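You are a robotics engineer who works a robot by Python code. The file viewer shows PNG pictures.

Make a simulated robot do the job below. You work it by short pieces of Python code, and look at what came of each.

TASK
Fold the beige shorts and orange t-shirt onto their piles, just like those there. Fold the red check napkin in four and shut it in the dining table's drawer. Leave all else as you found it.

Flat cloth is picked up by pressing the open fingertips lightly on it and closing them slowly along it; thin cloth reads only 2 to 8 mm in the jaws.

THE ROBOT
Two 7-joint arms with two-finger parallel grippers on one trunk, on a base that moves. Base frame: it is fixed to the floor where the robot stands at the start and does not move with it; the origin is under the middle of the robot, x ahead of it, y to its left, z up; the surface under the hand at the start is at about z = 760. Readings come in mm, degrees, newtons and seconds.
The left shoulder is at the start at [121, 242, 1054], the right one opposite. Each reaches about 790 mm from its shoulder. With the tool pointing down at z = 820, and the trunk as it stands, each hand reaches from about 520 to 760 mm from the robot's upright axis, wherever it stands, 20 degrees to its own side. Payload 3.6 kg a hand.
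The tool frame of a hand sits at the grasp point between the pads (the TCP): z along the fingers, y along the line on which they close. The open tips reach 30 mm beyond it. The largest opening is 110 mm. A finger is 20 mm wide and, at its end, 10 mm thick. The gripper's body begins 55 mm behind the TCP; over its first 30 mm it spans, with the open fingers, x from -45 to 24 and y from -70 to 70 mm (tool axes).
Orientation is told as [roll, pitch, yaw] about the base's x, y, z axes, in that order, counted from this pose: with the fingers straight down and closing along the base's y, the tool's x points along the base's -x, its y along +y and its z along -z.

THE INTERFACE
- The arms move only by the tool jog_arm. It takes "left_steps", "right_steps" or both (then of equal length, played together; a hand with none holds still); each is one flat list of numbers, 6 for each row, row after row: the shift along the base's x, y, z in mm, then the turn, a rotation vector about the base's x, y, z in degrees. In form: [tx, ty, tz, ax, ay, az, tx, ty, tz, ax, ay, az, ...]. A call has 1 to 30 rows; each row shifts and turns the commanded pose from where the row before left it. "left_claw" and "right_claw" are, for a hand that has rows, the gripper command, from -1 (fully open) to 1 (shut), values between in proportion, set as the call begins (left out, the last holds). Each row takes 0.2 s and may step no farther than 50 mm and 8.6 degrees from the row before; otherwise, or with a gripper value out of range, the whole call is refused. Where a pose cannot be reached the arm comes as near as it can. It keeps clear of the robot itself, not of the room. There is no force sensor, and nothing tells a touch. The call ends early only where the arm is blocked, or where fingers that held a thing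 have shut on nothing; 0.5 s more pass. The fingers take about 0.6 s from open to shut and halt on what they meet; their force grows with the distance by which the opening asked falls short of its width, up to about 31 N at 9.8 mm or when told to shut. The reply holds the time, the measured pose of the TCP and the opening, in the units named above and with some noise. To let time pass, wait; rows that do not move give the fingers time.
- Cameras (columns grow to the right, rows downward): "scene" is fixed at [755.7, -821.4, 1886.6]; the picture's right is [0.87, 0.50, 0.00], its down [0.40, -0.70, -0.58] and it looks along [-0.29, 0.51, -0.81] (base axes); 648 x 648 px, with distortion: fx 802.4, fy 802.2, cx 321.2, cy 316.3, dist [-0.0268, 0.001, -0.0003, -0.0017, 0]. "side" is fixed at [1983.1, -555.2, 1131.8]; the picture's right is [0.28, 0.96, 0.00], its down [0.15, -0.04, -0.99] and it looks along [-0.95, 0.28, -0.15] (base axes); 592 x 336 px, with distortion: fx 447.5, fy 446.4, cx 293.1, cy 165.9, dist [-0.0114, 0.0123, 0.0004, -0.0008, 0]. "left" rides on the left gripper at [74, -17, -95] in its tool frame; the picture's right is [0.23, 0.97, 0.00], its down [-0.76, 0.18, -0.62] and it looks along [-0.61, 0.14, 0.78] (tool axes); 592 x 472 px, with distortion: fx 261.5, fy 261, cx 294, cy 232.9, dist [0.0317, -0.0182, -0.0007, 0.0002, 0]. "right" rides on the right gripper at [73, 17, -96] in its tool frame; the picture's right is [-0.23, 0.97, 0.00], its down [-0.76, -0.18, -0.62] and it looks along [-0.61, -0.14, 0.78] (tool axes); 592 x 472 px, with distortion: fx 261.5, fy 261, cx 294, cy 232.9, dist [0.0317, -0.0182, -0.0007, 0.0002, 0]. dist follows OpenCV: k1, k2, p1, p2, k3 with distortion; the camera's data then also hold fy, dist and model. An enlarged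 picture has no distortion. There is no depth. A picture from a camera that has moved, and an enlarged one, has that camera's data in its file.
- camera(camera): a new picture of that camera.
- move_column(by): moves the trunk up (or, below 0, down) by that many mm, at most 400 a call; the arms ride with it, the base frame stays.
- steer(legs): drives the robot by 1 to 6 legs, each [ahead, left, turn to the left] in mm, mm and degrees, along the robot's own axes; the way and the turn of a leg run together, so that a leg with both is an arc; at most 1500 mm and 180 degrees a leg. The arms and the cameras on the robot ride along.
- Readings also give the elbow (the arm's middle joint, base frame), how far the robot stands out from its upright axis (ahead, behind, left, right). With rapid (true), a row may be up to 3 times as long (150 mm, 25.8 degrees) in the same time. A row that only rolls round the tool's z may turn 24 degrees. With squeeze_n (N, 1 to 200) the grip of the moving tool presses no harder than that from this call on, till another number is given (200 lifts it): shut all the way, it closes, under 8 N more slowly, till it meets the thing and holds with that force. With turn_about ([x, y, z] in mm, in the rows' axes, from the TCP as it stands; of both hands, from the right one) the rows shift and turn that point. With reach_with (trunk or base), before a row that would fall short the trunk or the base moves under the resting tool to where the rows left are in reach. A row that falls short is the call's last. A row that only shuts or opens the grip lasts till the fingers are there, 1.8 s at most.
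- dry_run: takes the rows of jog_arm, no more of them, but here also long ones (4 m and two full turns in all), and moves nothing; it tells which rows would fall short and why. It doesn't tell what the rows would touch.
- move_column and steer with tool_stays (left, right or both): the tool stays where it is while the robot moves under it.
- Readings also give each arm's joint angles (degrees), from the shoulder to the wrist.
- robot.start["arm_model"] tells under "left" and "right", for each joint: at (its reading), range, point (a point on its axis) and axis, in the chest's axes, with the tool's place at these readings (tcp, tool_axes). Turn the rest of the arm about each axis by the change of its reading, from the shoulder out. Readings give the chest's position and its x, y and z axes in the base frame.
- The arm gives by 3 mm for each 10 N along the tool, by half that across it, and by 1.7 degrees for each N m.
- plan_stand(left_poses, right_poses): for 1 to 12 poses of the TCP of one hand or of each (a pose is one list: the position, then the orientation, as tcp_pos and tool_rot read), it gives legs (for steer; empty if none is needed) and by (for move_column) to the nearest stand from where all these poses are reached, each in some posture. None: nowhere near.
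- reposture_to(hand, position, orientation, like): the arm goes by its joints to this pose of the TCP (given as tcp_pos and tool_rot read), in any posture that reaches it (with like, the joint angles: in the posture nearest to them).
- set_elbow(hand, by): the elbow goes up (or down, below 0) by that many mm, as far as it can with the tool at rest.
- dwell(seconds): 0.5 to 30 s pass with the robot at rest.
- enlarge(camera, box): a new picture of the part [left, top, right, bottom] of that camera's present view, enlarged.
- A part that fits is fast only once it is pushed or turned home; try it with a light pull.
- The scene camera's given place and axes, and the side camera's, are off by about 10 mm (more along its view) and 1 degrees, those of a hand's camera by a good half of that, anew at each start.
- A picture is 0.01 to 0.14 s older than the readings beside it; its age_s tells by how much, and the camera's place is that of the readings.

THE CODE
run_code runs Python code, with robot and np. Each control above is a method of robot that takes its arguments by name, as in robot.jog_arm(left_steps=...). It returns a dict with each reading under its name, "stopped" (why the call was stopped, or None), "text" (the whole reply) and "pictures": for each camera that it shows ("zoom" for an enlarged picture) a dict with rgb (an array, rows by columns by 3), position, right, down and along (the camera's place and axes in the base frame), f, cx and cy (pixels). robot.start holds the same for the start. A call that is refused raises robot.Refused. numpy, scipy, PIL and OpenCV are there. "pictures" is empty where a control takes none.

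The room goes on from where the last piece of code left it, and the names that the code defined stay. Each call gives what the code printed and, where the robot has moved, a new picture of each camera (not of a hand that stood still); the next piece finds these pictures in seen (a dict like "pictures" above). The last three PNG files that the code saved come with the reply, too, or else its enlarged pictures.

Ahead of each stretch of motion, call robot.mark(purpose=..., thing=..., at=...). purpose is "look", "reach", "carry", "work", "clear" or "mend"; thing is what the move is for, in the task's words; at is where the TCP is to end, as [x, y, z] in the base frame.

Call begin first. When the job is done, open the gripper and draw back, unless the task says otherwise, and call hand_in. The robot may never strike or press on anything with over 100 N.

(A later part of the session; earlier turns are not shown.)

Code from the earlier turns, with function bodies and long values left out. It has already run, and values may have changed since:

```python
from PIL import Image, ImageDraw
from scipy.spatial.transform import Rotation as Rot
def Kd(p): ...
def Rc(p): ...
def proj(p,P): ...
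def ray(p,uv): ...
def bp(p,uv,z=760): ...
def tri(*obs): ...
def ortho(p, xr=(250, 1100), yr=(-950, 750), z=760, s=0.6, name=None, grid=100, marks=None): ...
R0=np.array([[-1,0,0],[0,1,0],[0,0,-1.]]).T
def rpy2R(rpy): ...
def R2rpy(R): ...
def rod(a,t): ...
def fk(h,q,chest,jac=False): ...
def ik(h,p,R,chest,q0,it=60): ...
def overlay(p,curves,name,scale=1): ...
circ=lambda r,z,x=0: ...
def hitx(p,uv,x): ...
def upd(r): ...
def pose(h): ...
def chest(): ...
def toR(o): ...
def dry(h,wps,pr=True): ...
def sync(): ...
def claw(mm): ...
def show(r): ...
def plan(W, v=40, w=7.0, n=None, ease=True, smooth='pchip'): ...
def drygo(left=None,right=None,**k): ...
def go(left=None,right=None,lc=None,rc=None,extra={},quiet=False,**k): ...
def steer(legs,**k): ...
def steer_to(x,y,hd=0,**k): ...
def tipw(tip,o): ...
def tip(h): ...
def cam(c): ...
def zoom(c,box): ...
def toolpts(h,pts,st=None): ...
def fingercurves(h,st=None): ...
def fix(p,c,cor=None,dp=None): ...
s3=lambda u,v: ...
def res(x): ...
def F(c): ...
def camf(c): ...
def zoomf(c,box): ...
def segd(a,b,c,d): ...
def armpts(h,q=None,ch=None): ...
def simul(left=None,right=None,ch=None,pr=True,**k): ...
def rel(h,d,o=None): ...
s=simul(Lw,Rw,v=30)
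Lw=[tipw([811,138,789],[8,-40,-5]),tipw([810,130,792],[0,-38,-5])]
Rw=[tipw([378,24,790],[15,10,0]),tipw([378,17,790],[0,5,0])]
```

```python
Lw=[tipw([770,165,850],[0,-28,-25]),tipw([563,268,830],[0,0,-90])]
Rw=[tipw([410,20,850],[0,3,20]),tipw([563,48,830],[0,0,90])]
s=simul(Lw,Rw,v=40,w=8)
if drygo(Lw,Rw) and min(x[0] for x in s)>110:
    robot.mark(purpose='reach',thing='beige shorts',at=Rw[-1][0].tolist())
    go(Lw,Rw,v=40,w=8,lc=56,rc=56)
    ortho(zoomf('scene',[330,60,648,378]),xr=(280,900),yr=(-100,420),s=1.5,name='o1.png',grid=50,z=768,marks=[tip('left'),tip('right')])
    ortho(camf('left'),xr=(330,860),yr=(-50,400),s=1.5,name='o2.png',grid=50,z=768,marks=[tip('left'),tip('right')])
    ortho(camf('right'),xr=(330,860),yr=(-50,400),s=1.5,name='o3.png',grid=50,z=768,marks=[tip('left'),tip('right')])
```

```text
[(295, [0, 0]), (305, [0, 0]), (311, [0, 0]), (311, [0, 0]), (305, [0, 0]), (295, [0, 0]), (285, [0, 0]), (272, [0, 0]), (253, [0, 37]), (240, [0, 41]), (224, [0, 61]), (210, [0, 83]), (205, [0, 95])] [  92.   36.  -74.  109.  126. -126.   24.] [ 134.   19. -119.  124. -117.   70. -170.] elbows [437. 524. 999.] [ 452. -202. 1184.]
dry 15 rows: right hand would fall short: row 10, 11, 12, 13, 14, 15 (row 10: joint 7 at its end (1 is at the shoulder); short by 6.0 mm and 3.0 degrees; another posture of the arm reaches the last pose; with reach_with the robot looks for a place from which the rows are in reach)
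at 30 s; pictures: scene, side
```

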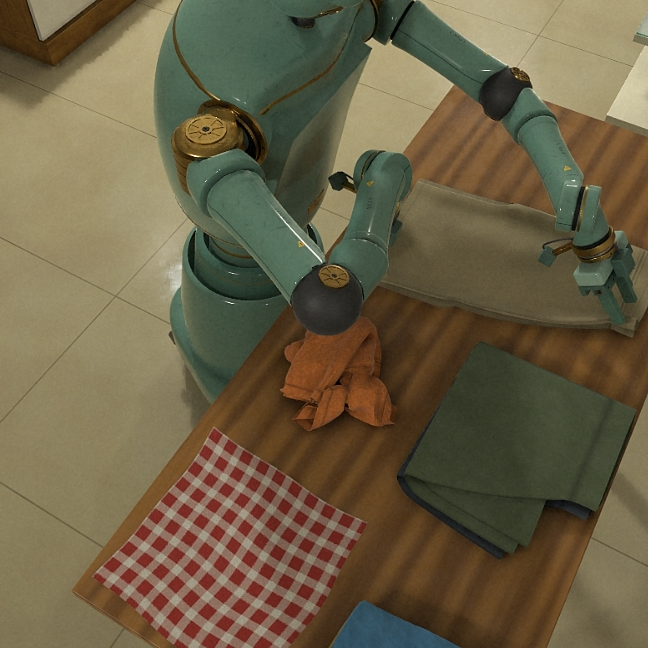

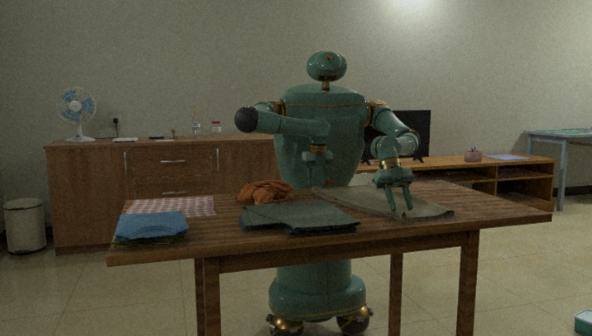

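```python
def ori(yaw=0,py=0,rx=0): return Rot.from_euler('zxy',[yaw,rx,py],degrees=True).as_matrix()@R0
Lw=[tipw([770,165,850],[0,-28,-25]),tipw([563,268,830],ori(-90))]
Rw=[tipw([410,20,850],[0,3,-20]),tipw([563,48,830],ori(-90))]
L2=[tipw([563,268,765],ori(-90)),tipw([620,268,950],ori(-90,-15)),tipw([720,268,1100],ori(-90,-45)),tipw([850,268,1075],ori(-90,-55)),tipw([615,268,800],ori(-90,-42))]
R2=[(p-[0,220,0],o) for p,o in L2]
for k in range(0,6):
    s=simul(Lw+L2[:k],Rw+R2[:k],v=45,w=8,pr=True)
drygo(Lw+L2,Rw+R2)
zs=zoomf('side',[225,185,385,255]); zc=zoomf('scene',[380,320,648,588])
Image.fromarray(zs['rgb']).resize((1184,672),Image.LANCZOS).save('o1.png')
```

```text
[(296, [0, 0]), (308, [0, 0]), (316, [0, 0]), (316, [0, 0]), (310, [0, 0]), (302, [0, 0]), (291, [0, 0]), (276, [0, 0]), (256, [0, 0]), (238, [0, 0]), (225, [0, 0]), (219, [0, 0]), (220, [0, 0])] [  92.   36.  -74.  109.  126. -126.   24.] [ 107.   25.  -91.  102. -124.  108.  -47.] elbows [437. 524. 999.] [ 472. -227. 1057.]
[(296, [0, 0]), (307, [0, 0]), (315, [0, 0]), (316, [0, 0]), (305, [0, 0]), (289, [0, 0]), (272, [0, 0]), (249, [0, 0]), (230, [0, 0]), (220, [0, 0]), (219, [0, 0]), (219, [0, 0]), (220, [0, 0]), (220, [0, 0]), (220, [0, 0])] [  82.   36.  -72.  107.  114. -122.   19.] [  99.   24.  -94.  101. -129.  101.  -44.] elbows [425. 520. 952.] [ 471. -224. 1018.]
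[(293, [0, 0]), (301, [0, 0]), (307, [0, 0]), (312, [0, 0]), (316, [0, 0]), (317, [0, 0]), (314, [0, 0]), (307, [0, 0]), (298, [0, 0]), (289, [0, 0]), (279, [0, 0]), (268, [0, 0]), (255, [0, 0]), (242, [0, 0]), (232, [0, 0]), (224, [0, 0]), (220, [0, 0]), (218, [0, 0]), (218, [0, 0]), (219, [0, 0]), (220, [0, 0]), (220, [0, 0]), (220, [0, 0]), (220, [0, 0]), (220, [0, 0]), (220, [0, 0]), (220, [0, 0]), (220, [0, 0]), (220, [0, 0]), (220, [0, 0]), (220, [0, 0]), (220, [0, 0]), (220, [0, 0])] [ 106.   34.  -70.  105.  128. -131.   25.] [ 121.   24.  -89.   99. -127.  111.  -51.] elbows [ 449.  515. 1064.] [ 464. -222. 1131.]
[(295, [0, 0]), (305, [0, 0]), (313, [0, 0]), (318, [0, 0]), (313, [0, 0]), (301, [0, 0]), (286, [0, 0]), (271, [0, 0]), (252, [0, 0]), (234, [0, 0]), (224, [0, 0]), (219, [0, 0]), (219, [0, 0]), (220, [0, 0]), (220, [0, 0]), (220, [0, 0]), (220, [0, 0]), (220, [0, 0]), (220, [0, 0]), (220, [0, 0]), (220, [0, 0]), (220, [0, 0]), (220, [0, 0]), (220, [0, 0]), (220, [0, 0]), (220, [0, 0]), (220, [0, 0])] [ 109.   27.  -55.   96.  100. -130.   10.] [ 132.   21.  -88.   89. -140.  103.  -53.] elbows [ 464.  480. 1086.] [ 448. -208. 1188.]
[(296, [0, 0]), (306, [0, 0]), (313, [0, 0]), (318, [0, 0]), (312, [0, 0]), (299, [0, 0]), (284, [0, 0]), (269, [0, 0]), (248, [0, 0]), (231, [0, 0]), (222, [0, 0]), (219, [0, 0]), (219, [0, 0]), (220, [0, 0]), (220, [0, 0]), (220, [0, 0]), (220, [0, 0]), (220, [0, 0]), (220, [0, 0]), (220, [0, 0]), (220, [0, 0]), (220, [0, 0]), (220, [0, 0]), (220, [0, 0]), (220, [0, 0]), (220, [0, 0]), (220, [0, 0]), (220, [0, 0]), (220, [0, 0]), (220, [0, 0])] [102.  16. -51.  71.  63. -98. -22.] [ 121.   12.  -87.   63. -147.   81.  -56.] elbows [ 482.  428. 1050.] [ 477. -159. 1138.]
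[(293, [0, 0]), (301, [0, 0]), (307, [0, 0]), (313, [0, 0]), (317, [0, 0]), (317, [0, 0]), (313, [0, 0]), (305, [0, 0]), (296, [0, 0]), (286, [0, 0]), (275, [0, 0]), (263, [0, 0]), (249, [0, 0]), (237, [0, 0]), (228, [0, 0]), (222, [0, 0]), (219, [0, 0]), (218, [0, 0]), (219, [0, 0]), (220, [0, 0]), (220, [0, 0]), (220, [0, 0]), (220, [0, 0]), (220, [0, 0]), (220, [0, 0]), (220, [0, 0]), (220, [0, 0]), (220, [0, 0]), (220, [0, 0]), (220, [0, 0]), (220, [0, 0]), (220, [0, 0]), (220, [0, 0]), (220, [0, 0]), (220, [0, 0]), (220, [0, 0]), (220, [0, 0]), (220, [0, 0]), (220, [0, 0]), (220, [0, 0]), (220, [0, 0]), (220, [0, 0]), (220, [0, 0]), (220, [0, 0]), (220, [0, 0]), (220, [0, 0]), (220, [0, 0]), (220, [0, 0]), (220, [0, 0]), (220, [0, 0]), (220, [0, 0]), (220, [0, 0]), (220, [0, 0]), (220, [0, 0]), (220, [0, 0]), (220, [0, 0]), (220, [0, 0]), (220, [0, 0])] [  65.   38.  -63.  127.   61. -115.   18.] [ 120.   19. -123.  120. -162.   86.    2.] elbows [380. 535. 893.] [ 475. -200. 1113.]
dry 58 rows: every row is in reach
at 30 s; pictures: scene, side, o1.png
```

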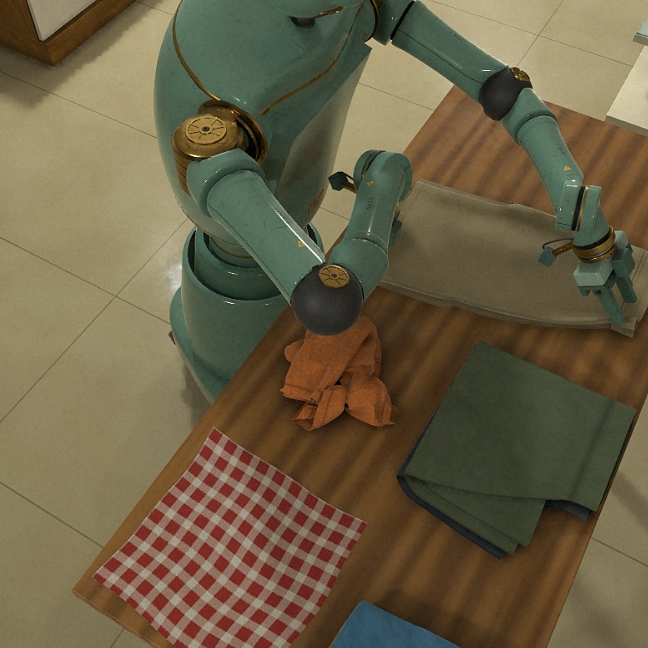

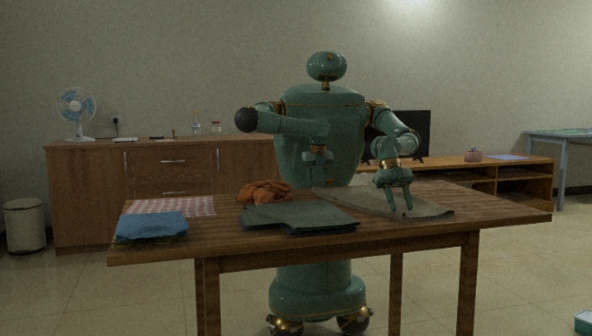

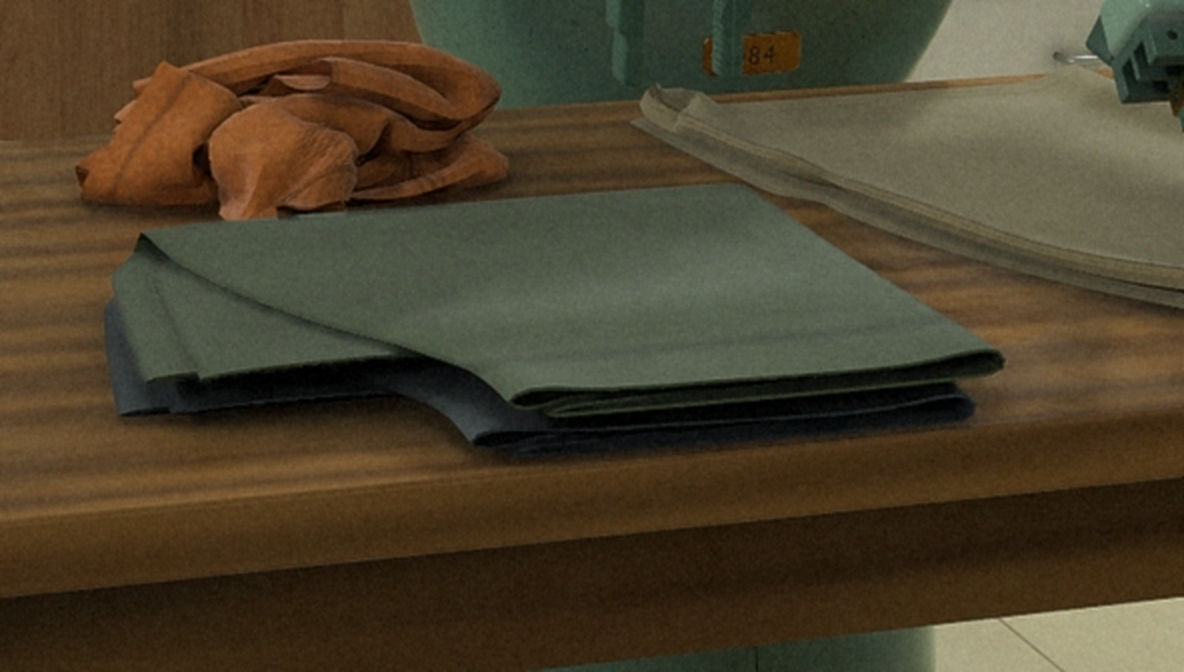

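```python
print(tri((zs,(1003/2,355/2)),(zc,(615,215))), tri((zs,(140/2,234/2)),(zc,(63,372))), tri((zs,(740/2,184/2)),(zc,(240,53))), tri((zs,(512/2,402/2)),(zc,(528,461))))
robot.mark(purpose='reach',thing='beige shorts',at=Rw[-1][0].tolist())
go(Lw,Rw,v=40,w=8,lc=56,rc=56)
ortho(zoomf('scene',[330,60,648,378]),xr=(280,900),yr=(-100,420),s=1.5,name='o1.png',grid=50,z=768,marks=[tip('left'),tip('right')])
ortho(camf('left'),xr=(330,860),yr=(-50,400),s=1.5,name='o2.png',grid=50,z=768,marks=[tip('left'),tip('right')])
ortho(camf('right'),xr=(330,860),yr=(-400,200),s=1.5,name='o3.png',grid=50,z=768,marks=[tip('left'),tip('right')])
```

```text
(array([883.64402957, -34.09656699, 768.04544721]), [5.184785588765568, 5.184785588765589]) (array([ 616.4405263 , -314.92208827,  776.55628871]), [2.048330946919251, 2.048330946919237]) (array([618.33784493, -39.79052479, 774.63326692]), [4.240031081220155, 4.240031081220254]) (array([ 887.28444852, -228.76382545,  772.02213875]), [4.115444101744658, 4.115444101744419])
stopped: None | t 32.9 | base [51.1, 121.6, -0.1] | chest [157.7, 119.4, 1061.7]
  left [562.9, 268.1, 861.1] [0.2, 0.2, -90.1] gap 56.4 err [-0.1  0.1  1.1] q [93, 36, -74, 109, 126, -126, 24]
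  right [562.1, 47.3, 859.3] [-0.1, 0.2, -90.2] gap 56.0 err [-0.9 -0.7 -0.7] q [107, 25, -92, 103, -124, 107, -46]
at 33 s; pictures: scene, right, left, side, o1.png, o2.png, o3.png
```

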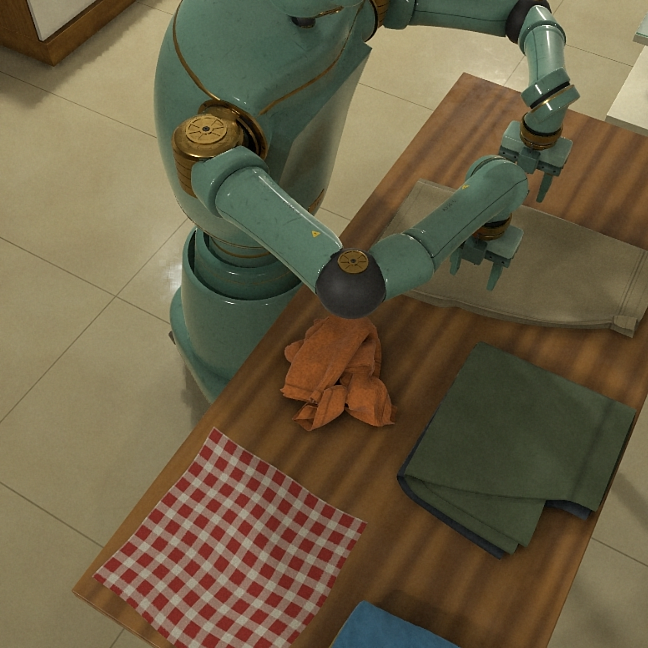

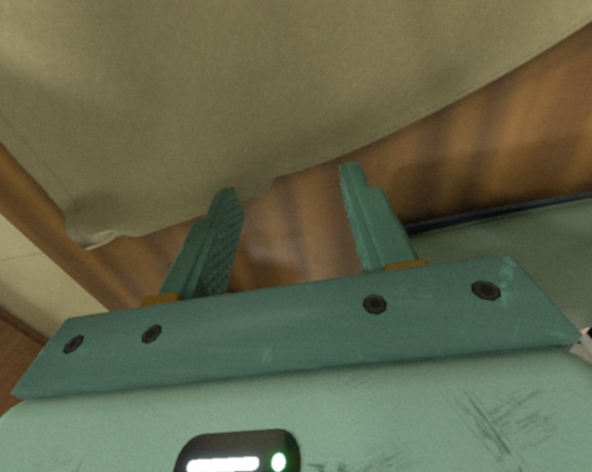

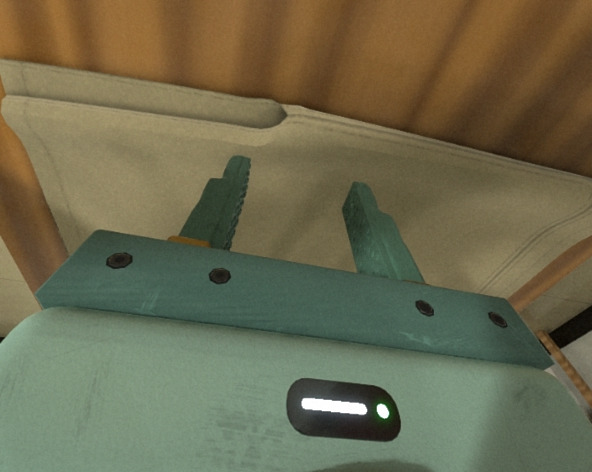

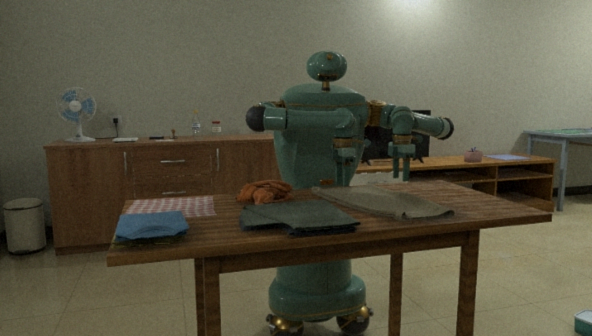

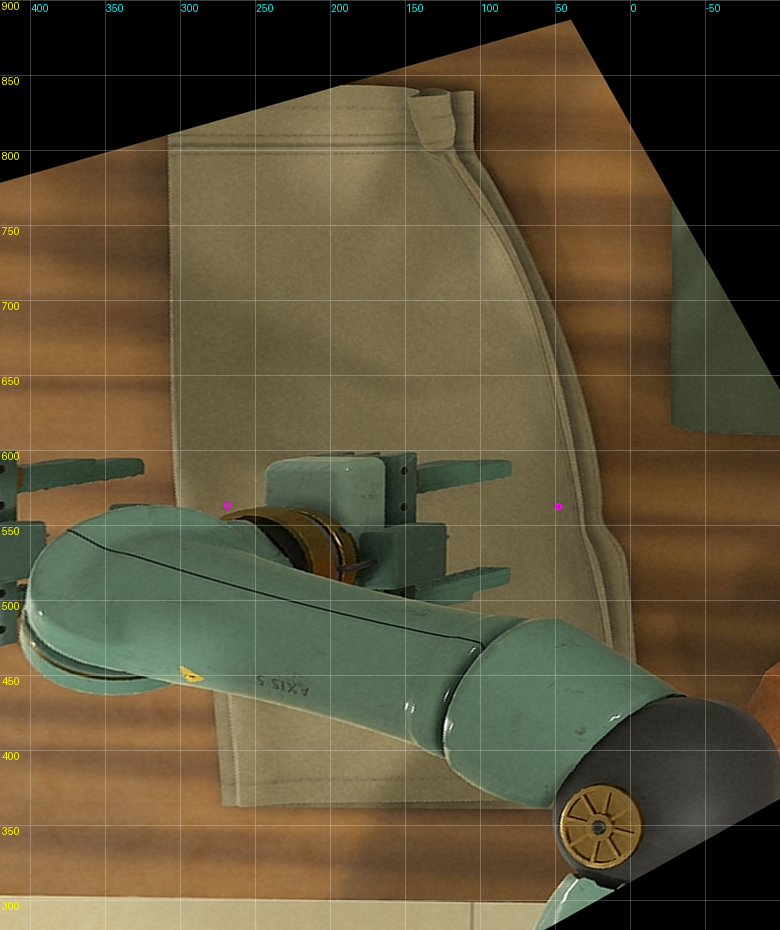

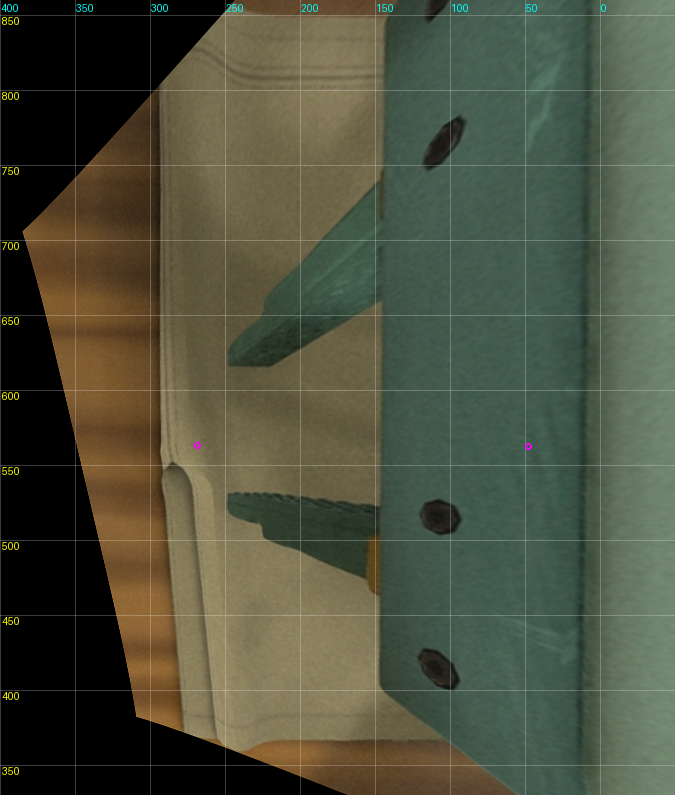

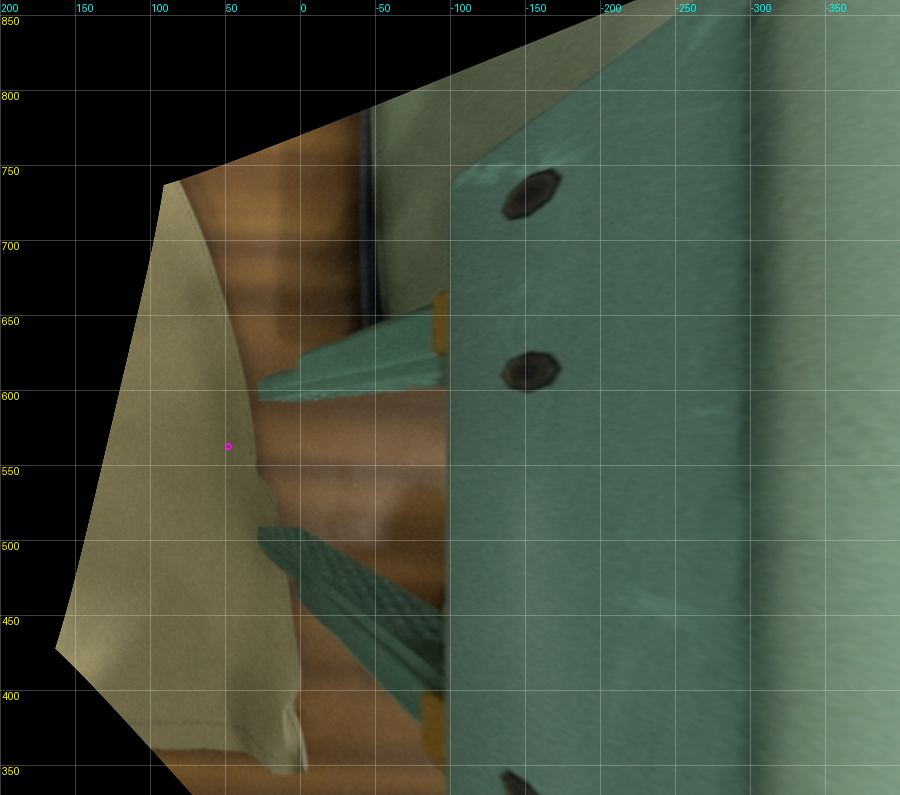

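```python
robot.mark(purpose='reach',thing='beige shorts',at=[563,54,795])
go([tipw([563,258,790],ori(-90)),tipw([563,257,765],ori(-90))],[tipw([563,54,790],ori(-90)),tipw([563,54,765],ori(-90))],v=22)
print(tip('left'),tip('right'))
```

```text
stopped: None | t 34.3 | base [51.1, 121.6, -0.1] | chest [156.8, 119.6, 1062.1]
  left [563.0, 257.1, 796.7] [0.2, 0.0, -90.1] gap 56.4 err [0.  0.1 1.7] q [84, 34, -74, 106, 114, -120, 20]
  right [561.9, 54.0, 797.8] [0.0, 0.2, -90.1] gap 56.0 err [-1.1  0.   2.8] q [100, 24, -95, 100, -128, 101, -43]
[563.10471938 257.09981723 766.70018277] [561.90018277  54.10471938 767.80018277]
at 34 s; pictures: scene, right, left, side
```

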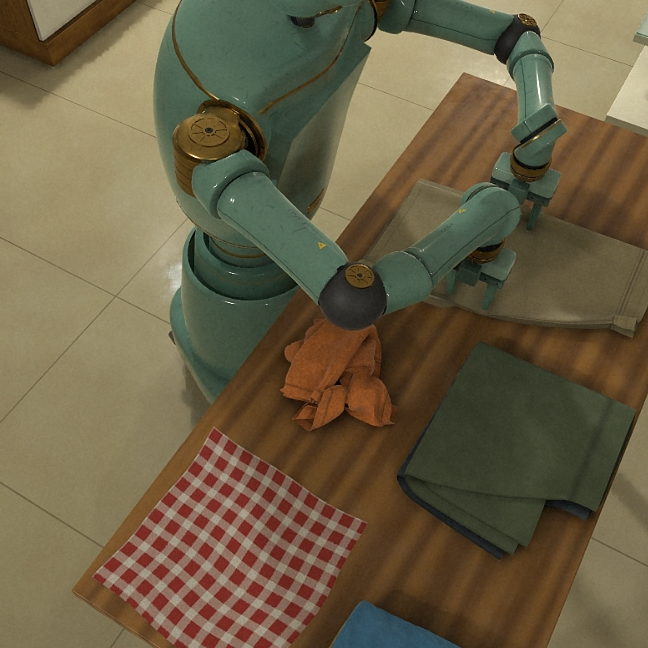

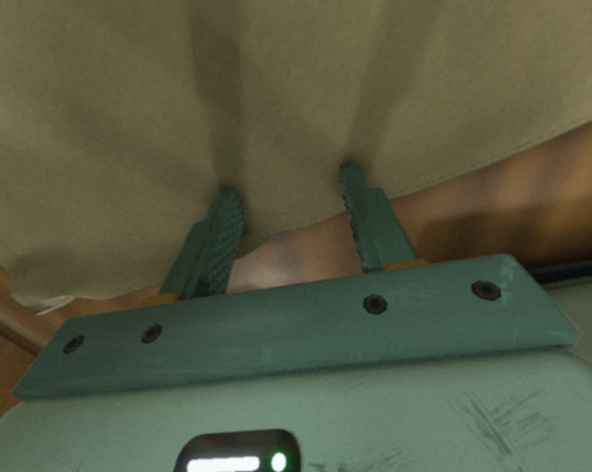

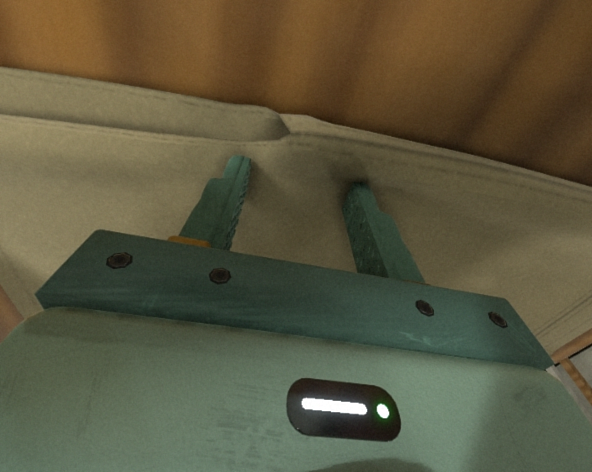

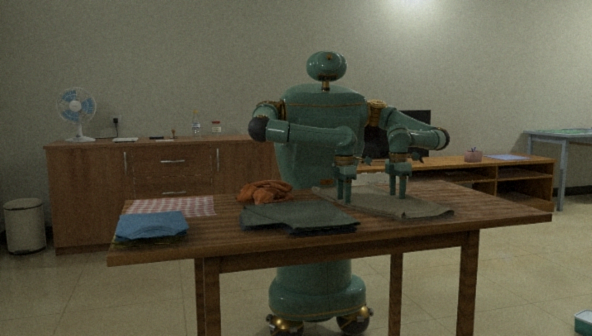

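```python
robot.mark(purpose='work',thing='beige shorts',at=[563,54,795])
r=go([rel('left',[0,0,-0.5])],[rel('right',[0,0,0.5])],lc=0,rc=0,n=5,extra=dict(squeeze_n=20))
a=zoom('left',[180,70,420,260]); b=zoom('scene',[410,220,540,340])
```

```text
stopped: None | t 37.5 | base [51.1, 121.6, -0.1] | chest [157.0, 119.8, 1061.9]
  left [562.8, 257.2, 796.7] [0.3, -0.1, -90.1] gap 12.6 err [-0.2  0.2  2.2] q [84, 34, -74, 107, 114, -120, 19]
  right [561.7, 55.0, 798.0] [0.2, 0.0, -90.1] gap 9.2 err [-1.3  1.   2.5] q [100, 23, -95, 101, -128, 101, -43]
at 38 s; pictures: scene, right, left, side, 103_zoom.png, 104_zoom.png
```

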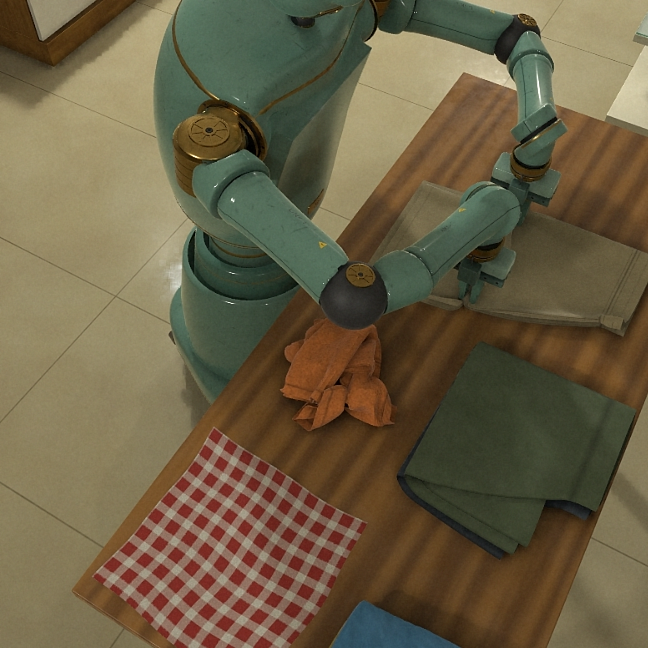

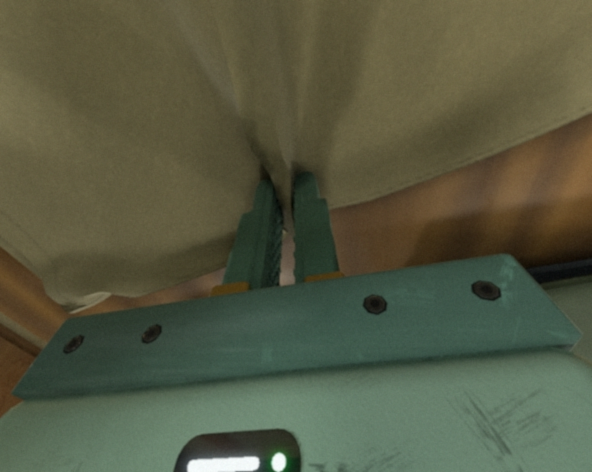

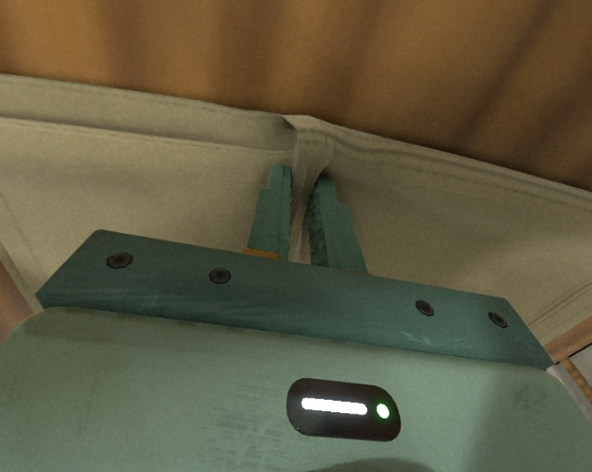

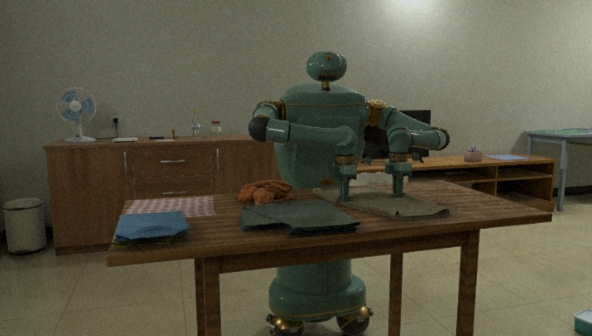

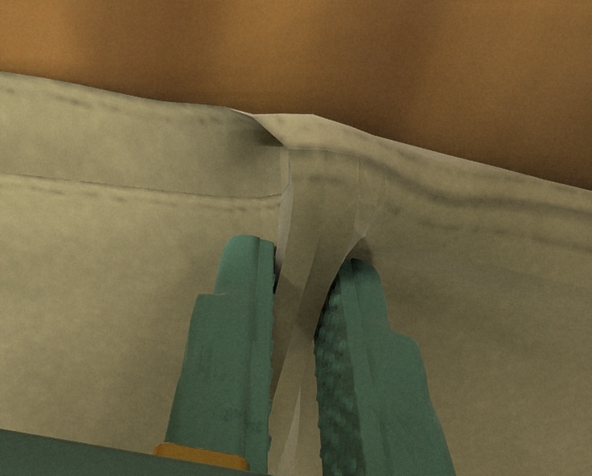

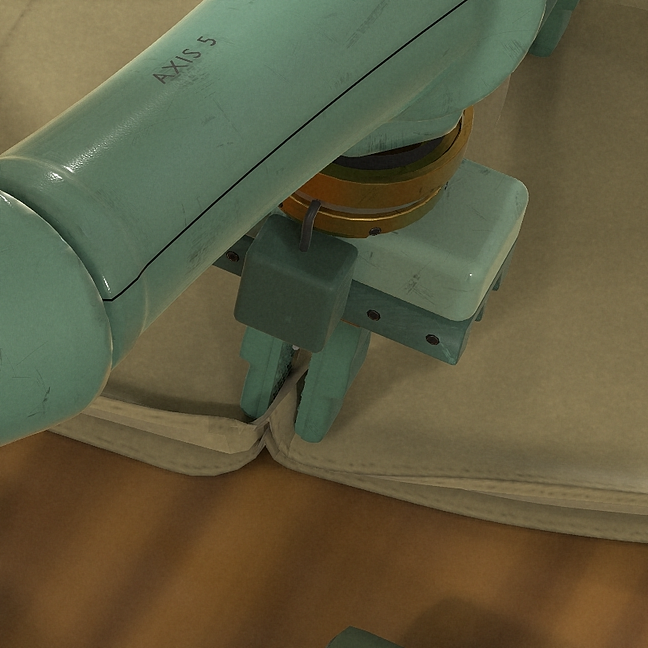

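```python
L2=[tipw([566,257,820],ori(-90,-2)),tipw([610,257,930],ori(-90,-15))]
R2=[(p-[0,203,0],o) for p,o in L2]
robot.mark(purpose='carry',thing='beige shorts',at=R2[-1][0].tolist())
r=go(L2,R2,v=30,lc=0,rc=0,extra=dict(squeeze_n=200))
a=zoom('side',[300,110,460,230])
```

```text
stopped: None | t 39.4 | base [51.1, 121.6, -0.1] | chest [158.5, 119.7, 1060.9]
  left [602.5, 257.8, 959.2] [14.8, 0.1, -90.1] gap 10.6 err [0.3 0.8 0.2] q [105, 34, -72, 108, 126, -128, 26]
  right [601.6, 54.2, 958.8] [14.8, 0.0, -89.9] gap 7.8 err [-0.6  0.2 -0.2] q [119, 24, -90, 102, -127, 110, -47]
at 39 s; pictures: scene, right, left, side, 107_zoom.png
```

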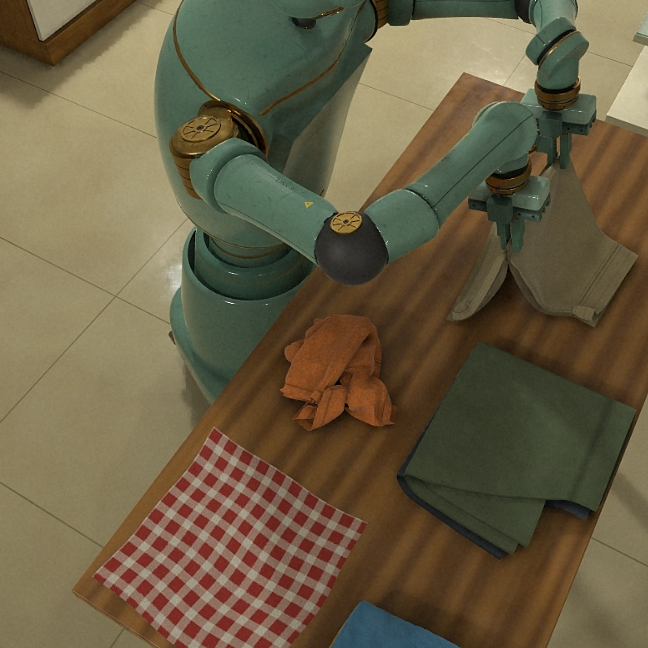

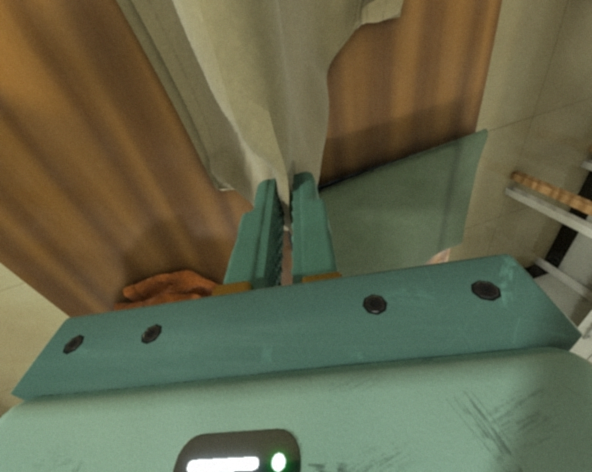

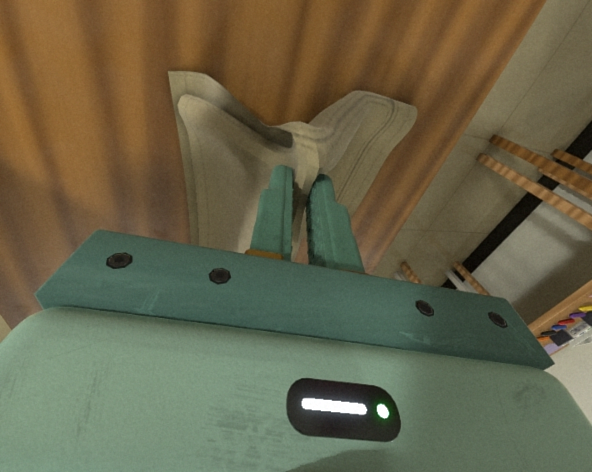

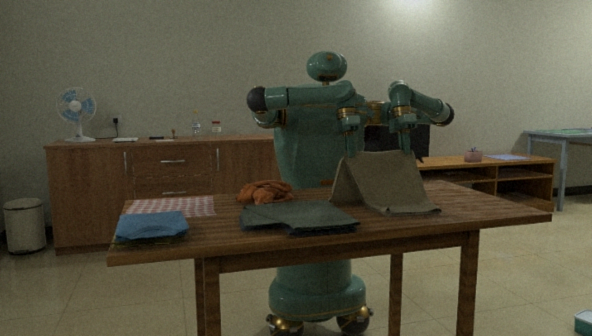

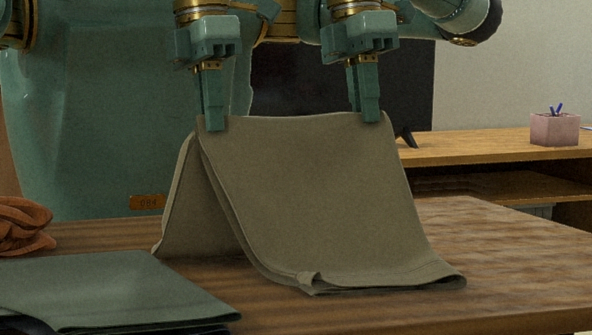

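```python
L2=[tipw([720,257,1035],ori(-90,-35)),tipw([835,257,1062],ori(-90,-52))]
R2=[(p-[0,203,0],o) for p,o in L2]
robot.mark(purpose='carry',thing='beige shorts',at=[830,-278,1080])
if drygo(L2,R2):
    r=go(L2,R2,v=35)
    steer_to(68,121.6-333,0)
    print(tip('left'),tip('right'))
    a=zoom('side',[200,70,420,250])
```

```text
dry 8 rows: every row is in reach
stopped: None | t 41.8 | base [51.1, 121.6, -0.1] | chest [158.5, 119.5, 1060.2]
  left [811.5, 257.0, 1081.1] [52.1, 0.2, -90.1] gap 8.7 err [0.1 0.  0.6] q [104, 18, -56, 74, 70, -101, -17]
  right [810.5, 54.5, 1080.0] [51.9, -0.1, -90.0] gap 7.4 err [-0.9  0.5 -0.5] q [123, 13, -90, 67, -144, 83, -54]
stopped: None | t 44.5 | base [73.5, -201.9, 0.2] | chest [176.4, -202.0, 1060.4]
  left [829.6, -66.0, 1080.6] [52.1, 0.1, -90.3] gap 8.7 err [0. 0. 0.] q [104, 18, -56, 74, 70, -100, -17]
  right [828.1, -268.6, 1079.1] [52.0, 0.1, -90.1] gap 7.4 err [0. 0. 0.] q [123, 13, -90, 67, -144, 83, -54]
[ 853.27236646  -66.09178503 1062.17147207] [ 851.74034286 -268.60902423 1060.63018387]
at 45 s; pictures: scene, right, left, side, 112_zoom.png
```

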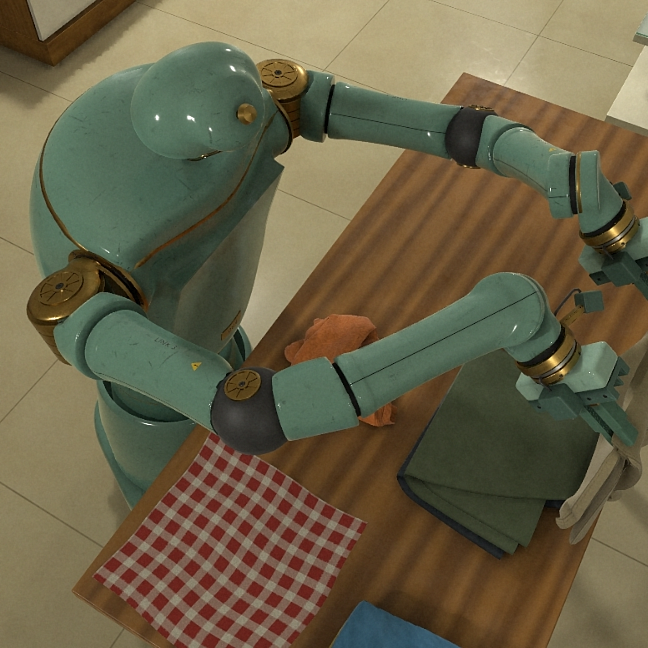

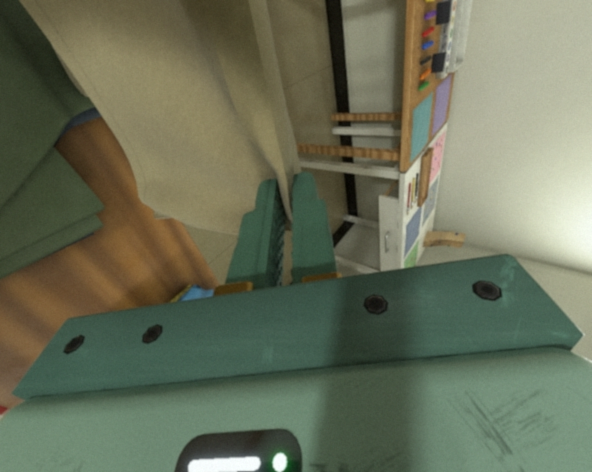

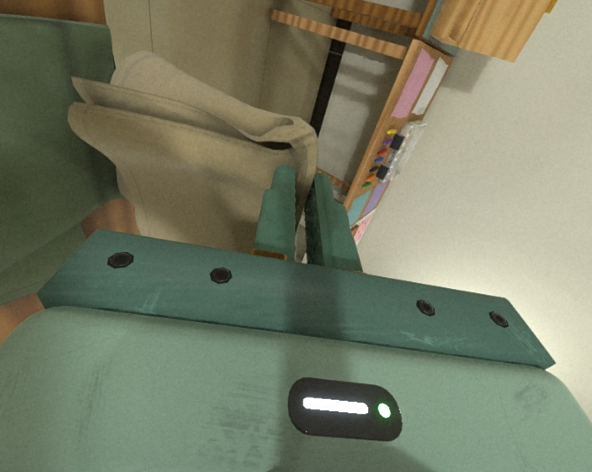

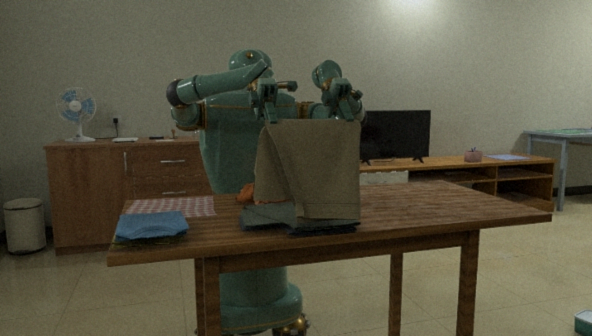

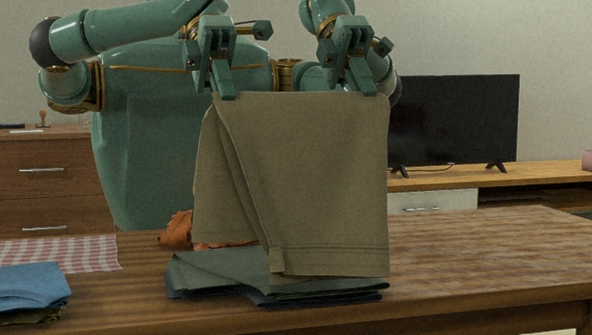

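```python
yl=-76
L2=[tipw([862,yl+4,1035],ori(-90,-52)),tipw([840,yl,995],ori(-90,-51)),tipw([790,yl,940],ori(-90,-49))]
R2=[(p-[0,203,0],o) for p,o in L2]
L3=[tipw([715,yl,868],ori(-90,-47)),tipw([634,yl,798],ori(-90,-45))]
R3=[(p-[0,203,0],o) for p,o in L3]
robot.mark(purpose='carry',thing='beige shorts',at=R3[-1][0].tolist())
if drygo(L2+L3,R2+R3):
    r=go(L2,R2,v=22)
    a=zoom('side',[220,120,400,250]); b=zoom('scene',[440,340,648,570])
```

```text
dry 10 rows: every row is in reach
stopped: None | t 47.4 | base [73.5, -201.8, 0.2] | chest [176.1, -202.1, 1060.7]
  left [767.1, -76.0, 959.6] [49.0, 0.1, -90.1] gap 8.5 err [-0.3  0.  -0.1] q [89, 26, -60, 96, 66, -105, -1]
  right [767.2, -279.6, 960.2] [49.2, -0.1, -90.1] gap 7.4 err [-0.2 -0.6  0.5] q [117, 22, -99, 92, -153, 84, -35]
at 47 s; pictures: scene, right, left, side, 116_zoom.png, 117_zoom.png
```

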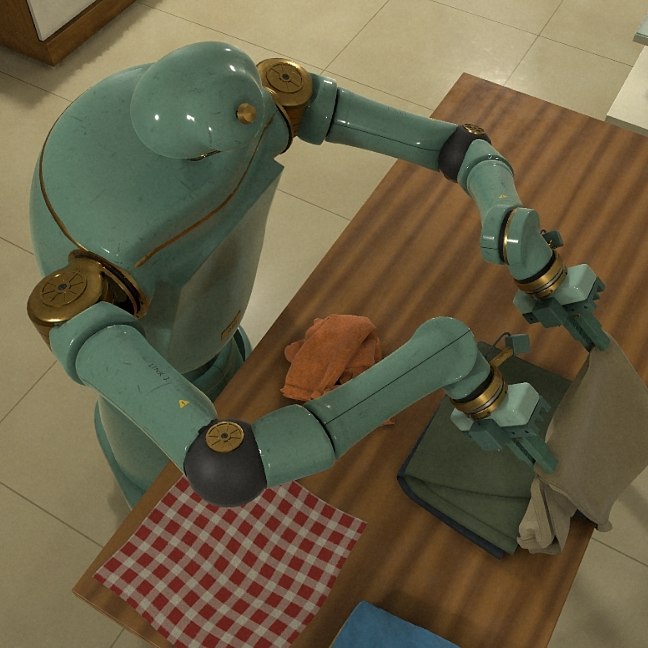

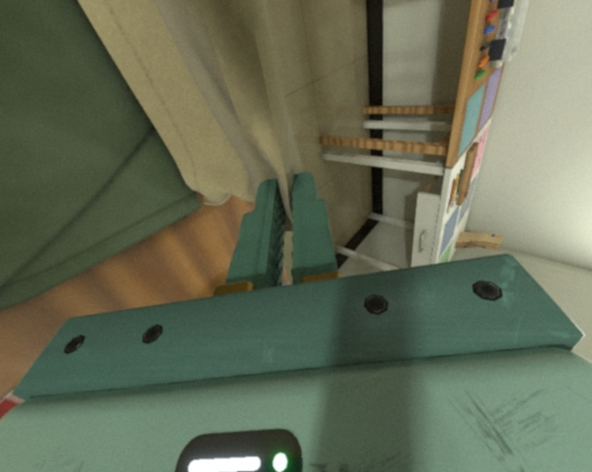

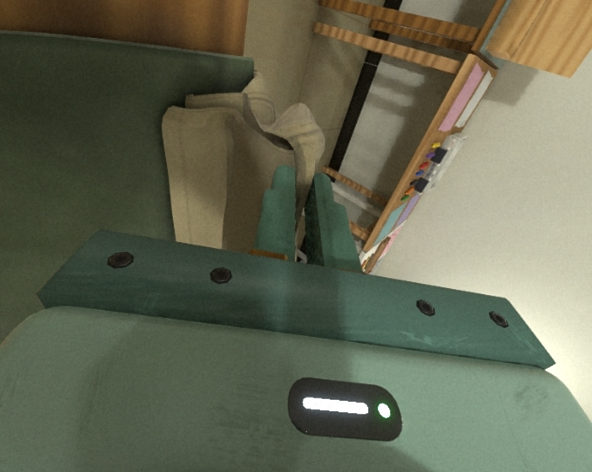

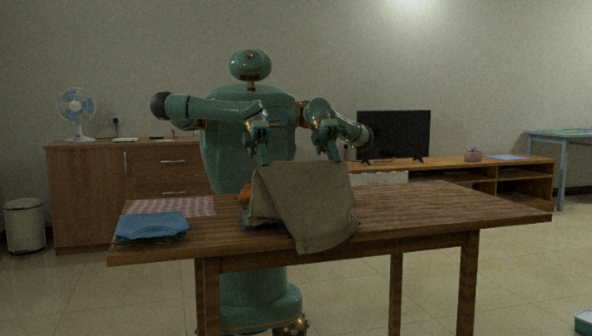

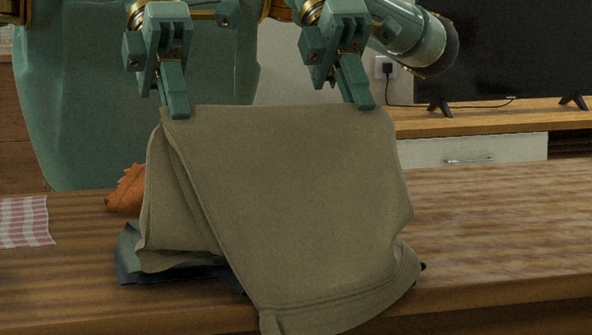

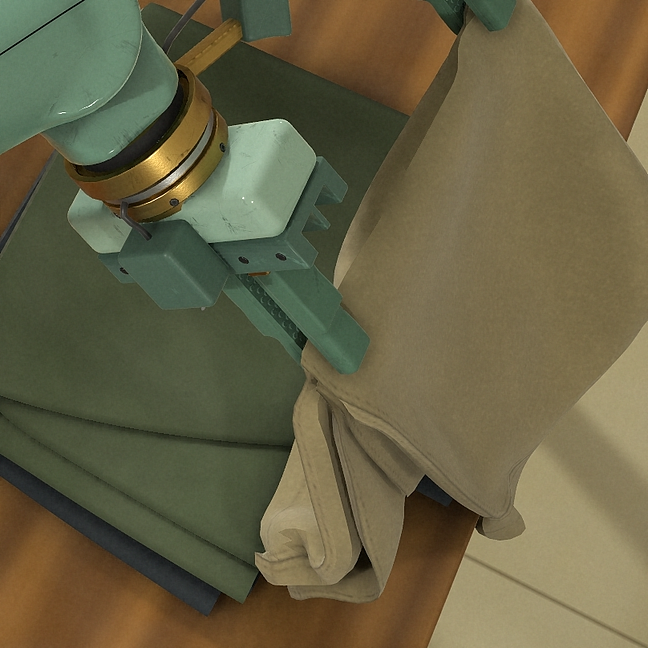

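```python
L2=[tipw([755,yl,952],ori(-90,-48)),tipw([715,yl,936],ori(-90,-47))]
R2=[(p-[0,203,0],o) for p,o in L2]
r=go(L2,R2,v=22)
a=zoom('side',[220,120,400,250]); b=zoom('scene',[440,340,648,570])
```

```text
stopped: None | t 49.0 | base [73.5, -201.8, 0.2] | chest [176.4, -202.1, 1060.5]
  left [692.8, -76.4, 956.8] [47.1, -0.2, -89.7] gap 8.5 err [-0.3 -0.4  0.3] q [87, 31, -61, 114, 76, -120, 15]
  right [693.0, -280.1, 956.6] [46.9, 0.0, -90.0] gap 7.4 err [-0.1 -1.1  0.1] q [122, 26, -102, 109, -153, 92, -27]
at 49 s; pictures: scene, right, left, side, 120_zoom.png, 121_zoom.png
```

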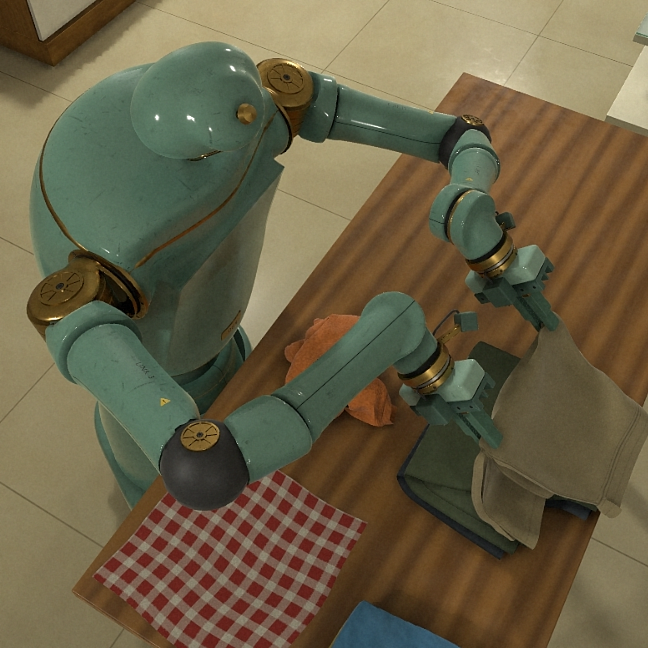

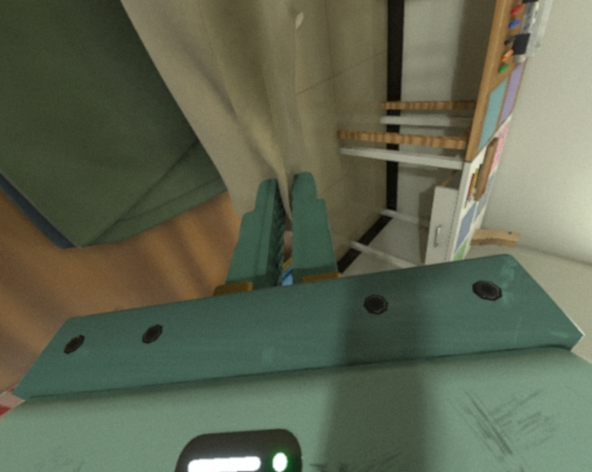

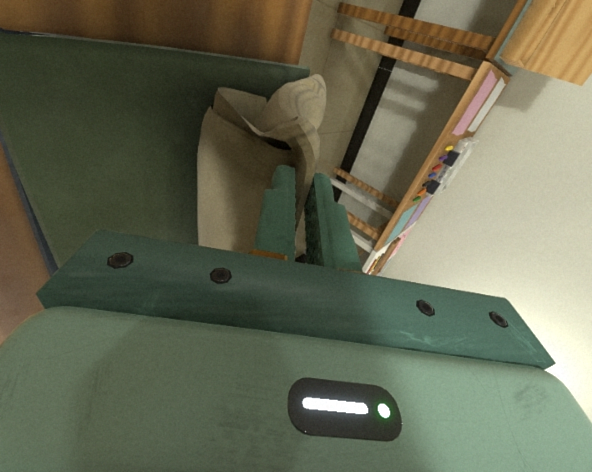

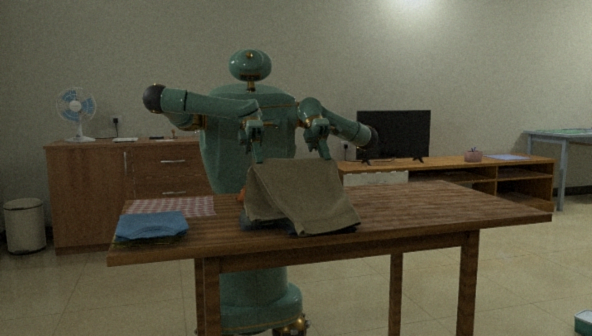

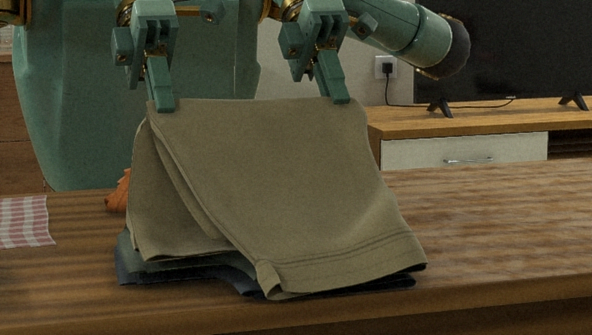

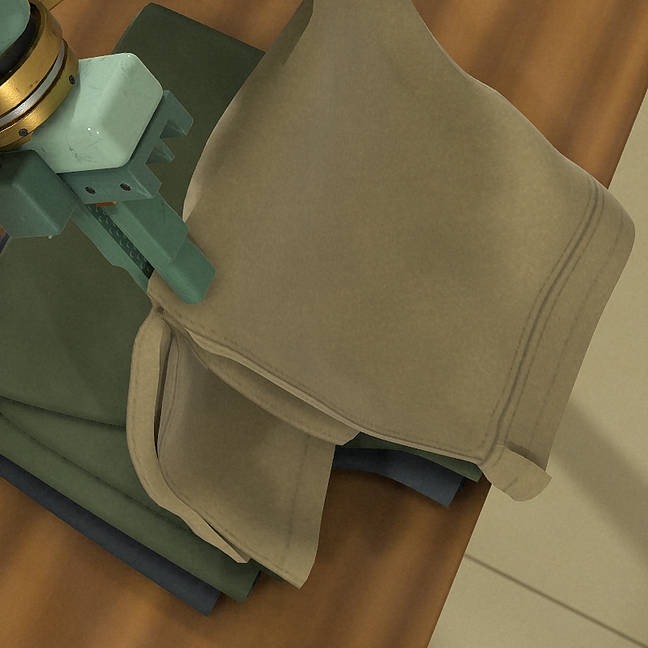

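```python
L3=[tipw([665,yl,868],ori(-90,-46)),tipw([630,yl,799],ori(-90,-45))]
R3=[(p-[0,203,0],o) for p,o in L3]
if drygo(L3,R3):
    r=go(L3,R3,v=22)
    a=zoom('side',[220,120,400,250]); ortho(zoomf('scene',[380,320,648,588]),xr=(560,920),yr=(-400,20),s=2,name='o2.png',grid=50,z=785)
```

```text
dry 6 rows: every row is in reach
stopped: None | t 51.8 | base [73.6, -201.8, 0.2] | chest [175.5, -202.0, 1060.4]
  left [607.6, -76.3, 824.3] [45.7, 0.0, -90.0] gap 7.6 err [-1.2 -0.3  4.1] q [70, 36, -72, 128, 58, -117, 25]
  right [609.1, -279.1, 824.7] [45.7, 0.4, -89.9] gap 7.3 err [ 0.3 -0.1  4.5] q [126, 16, -130, 123, -164, 84, 12]
at 52 s; pictures: scene, right, left, side, o2.png
```

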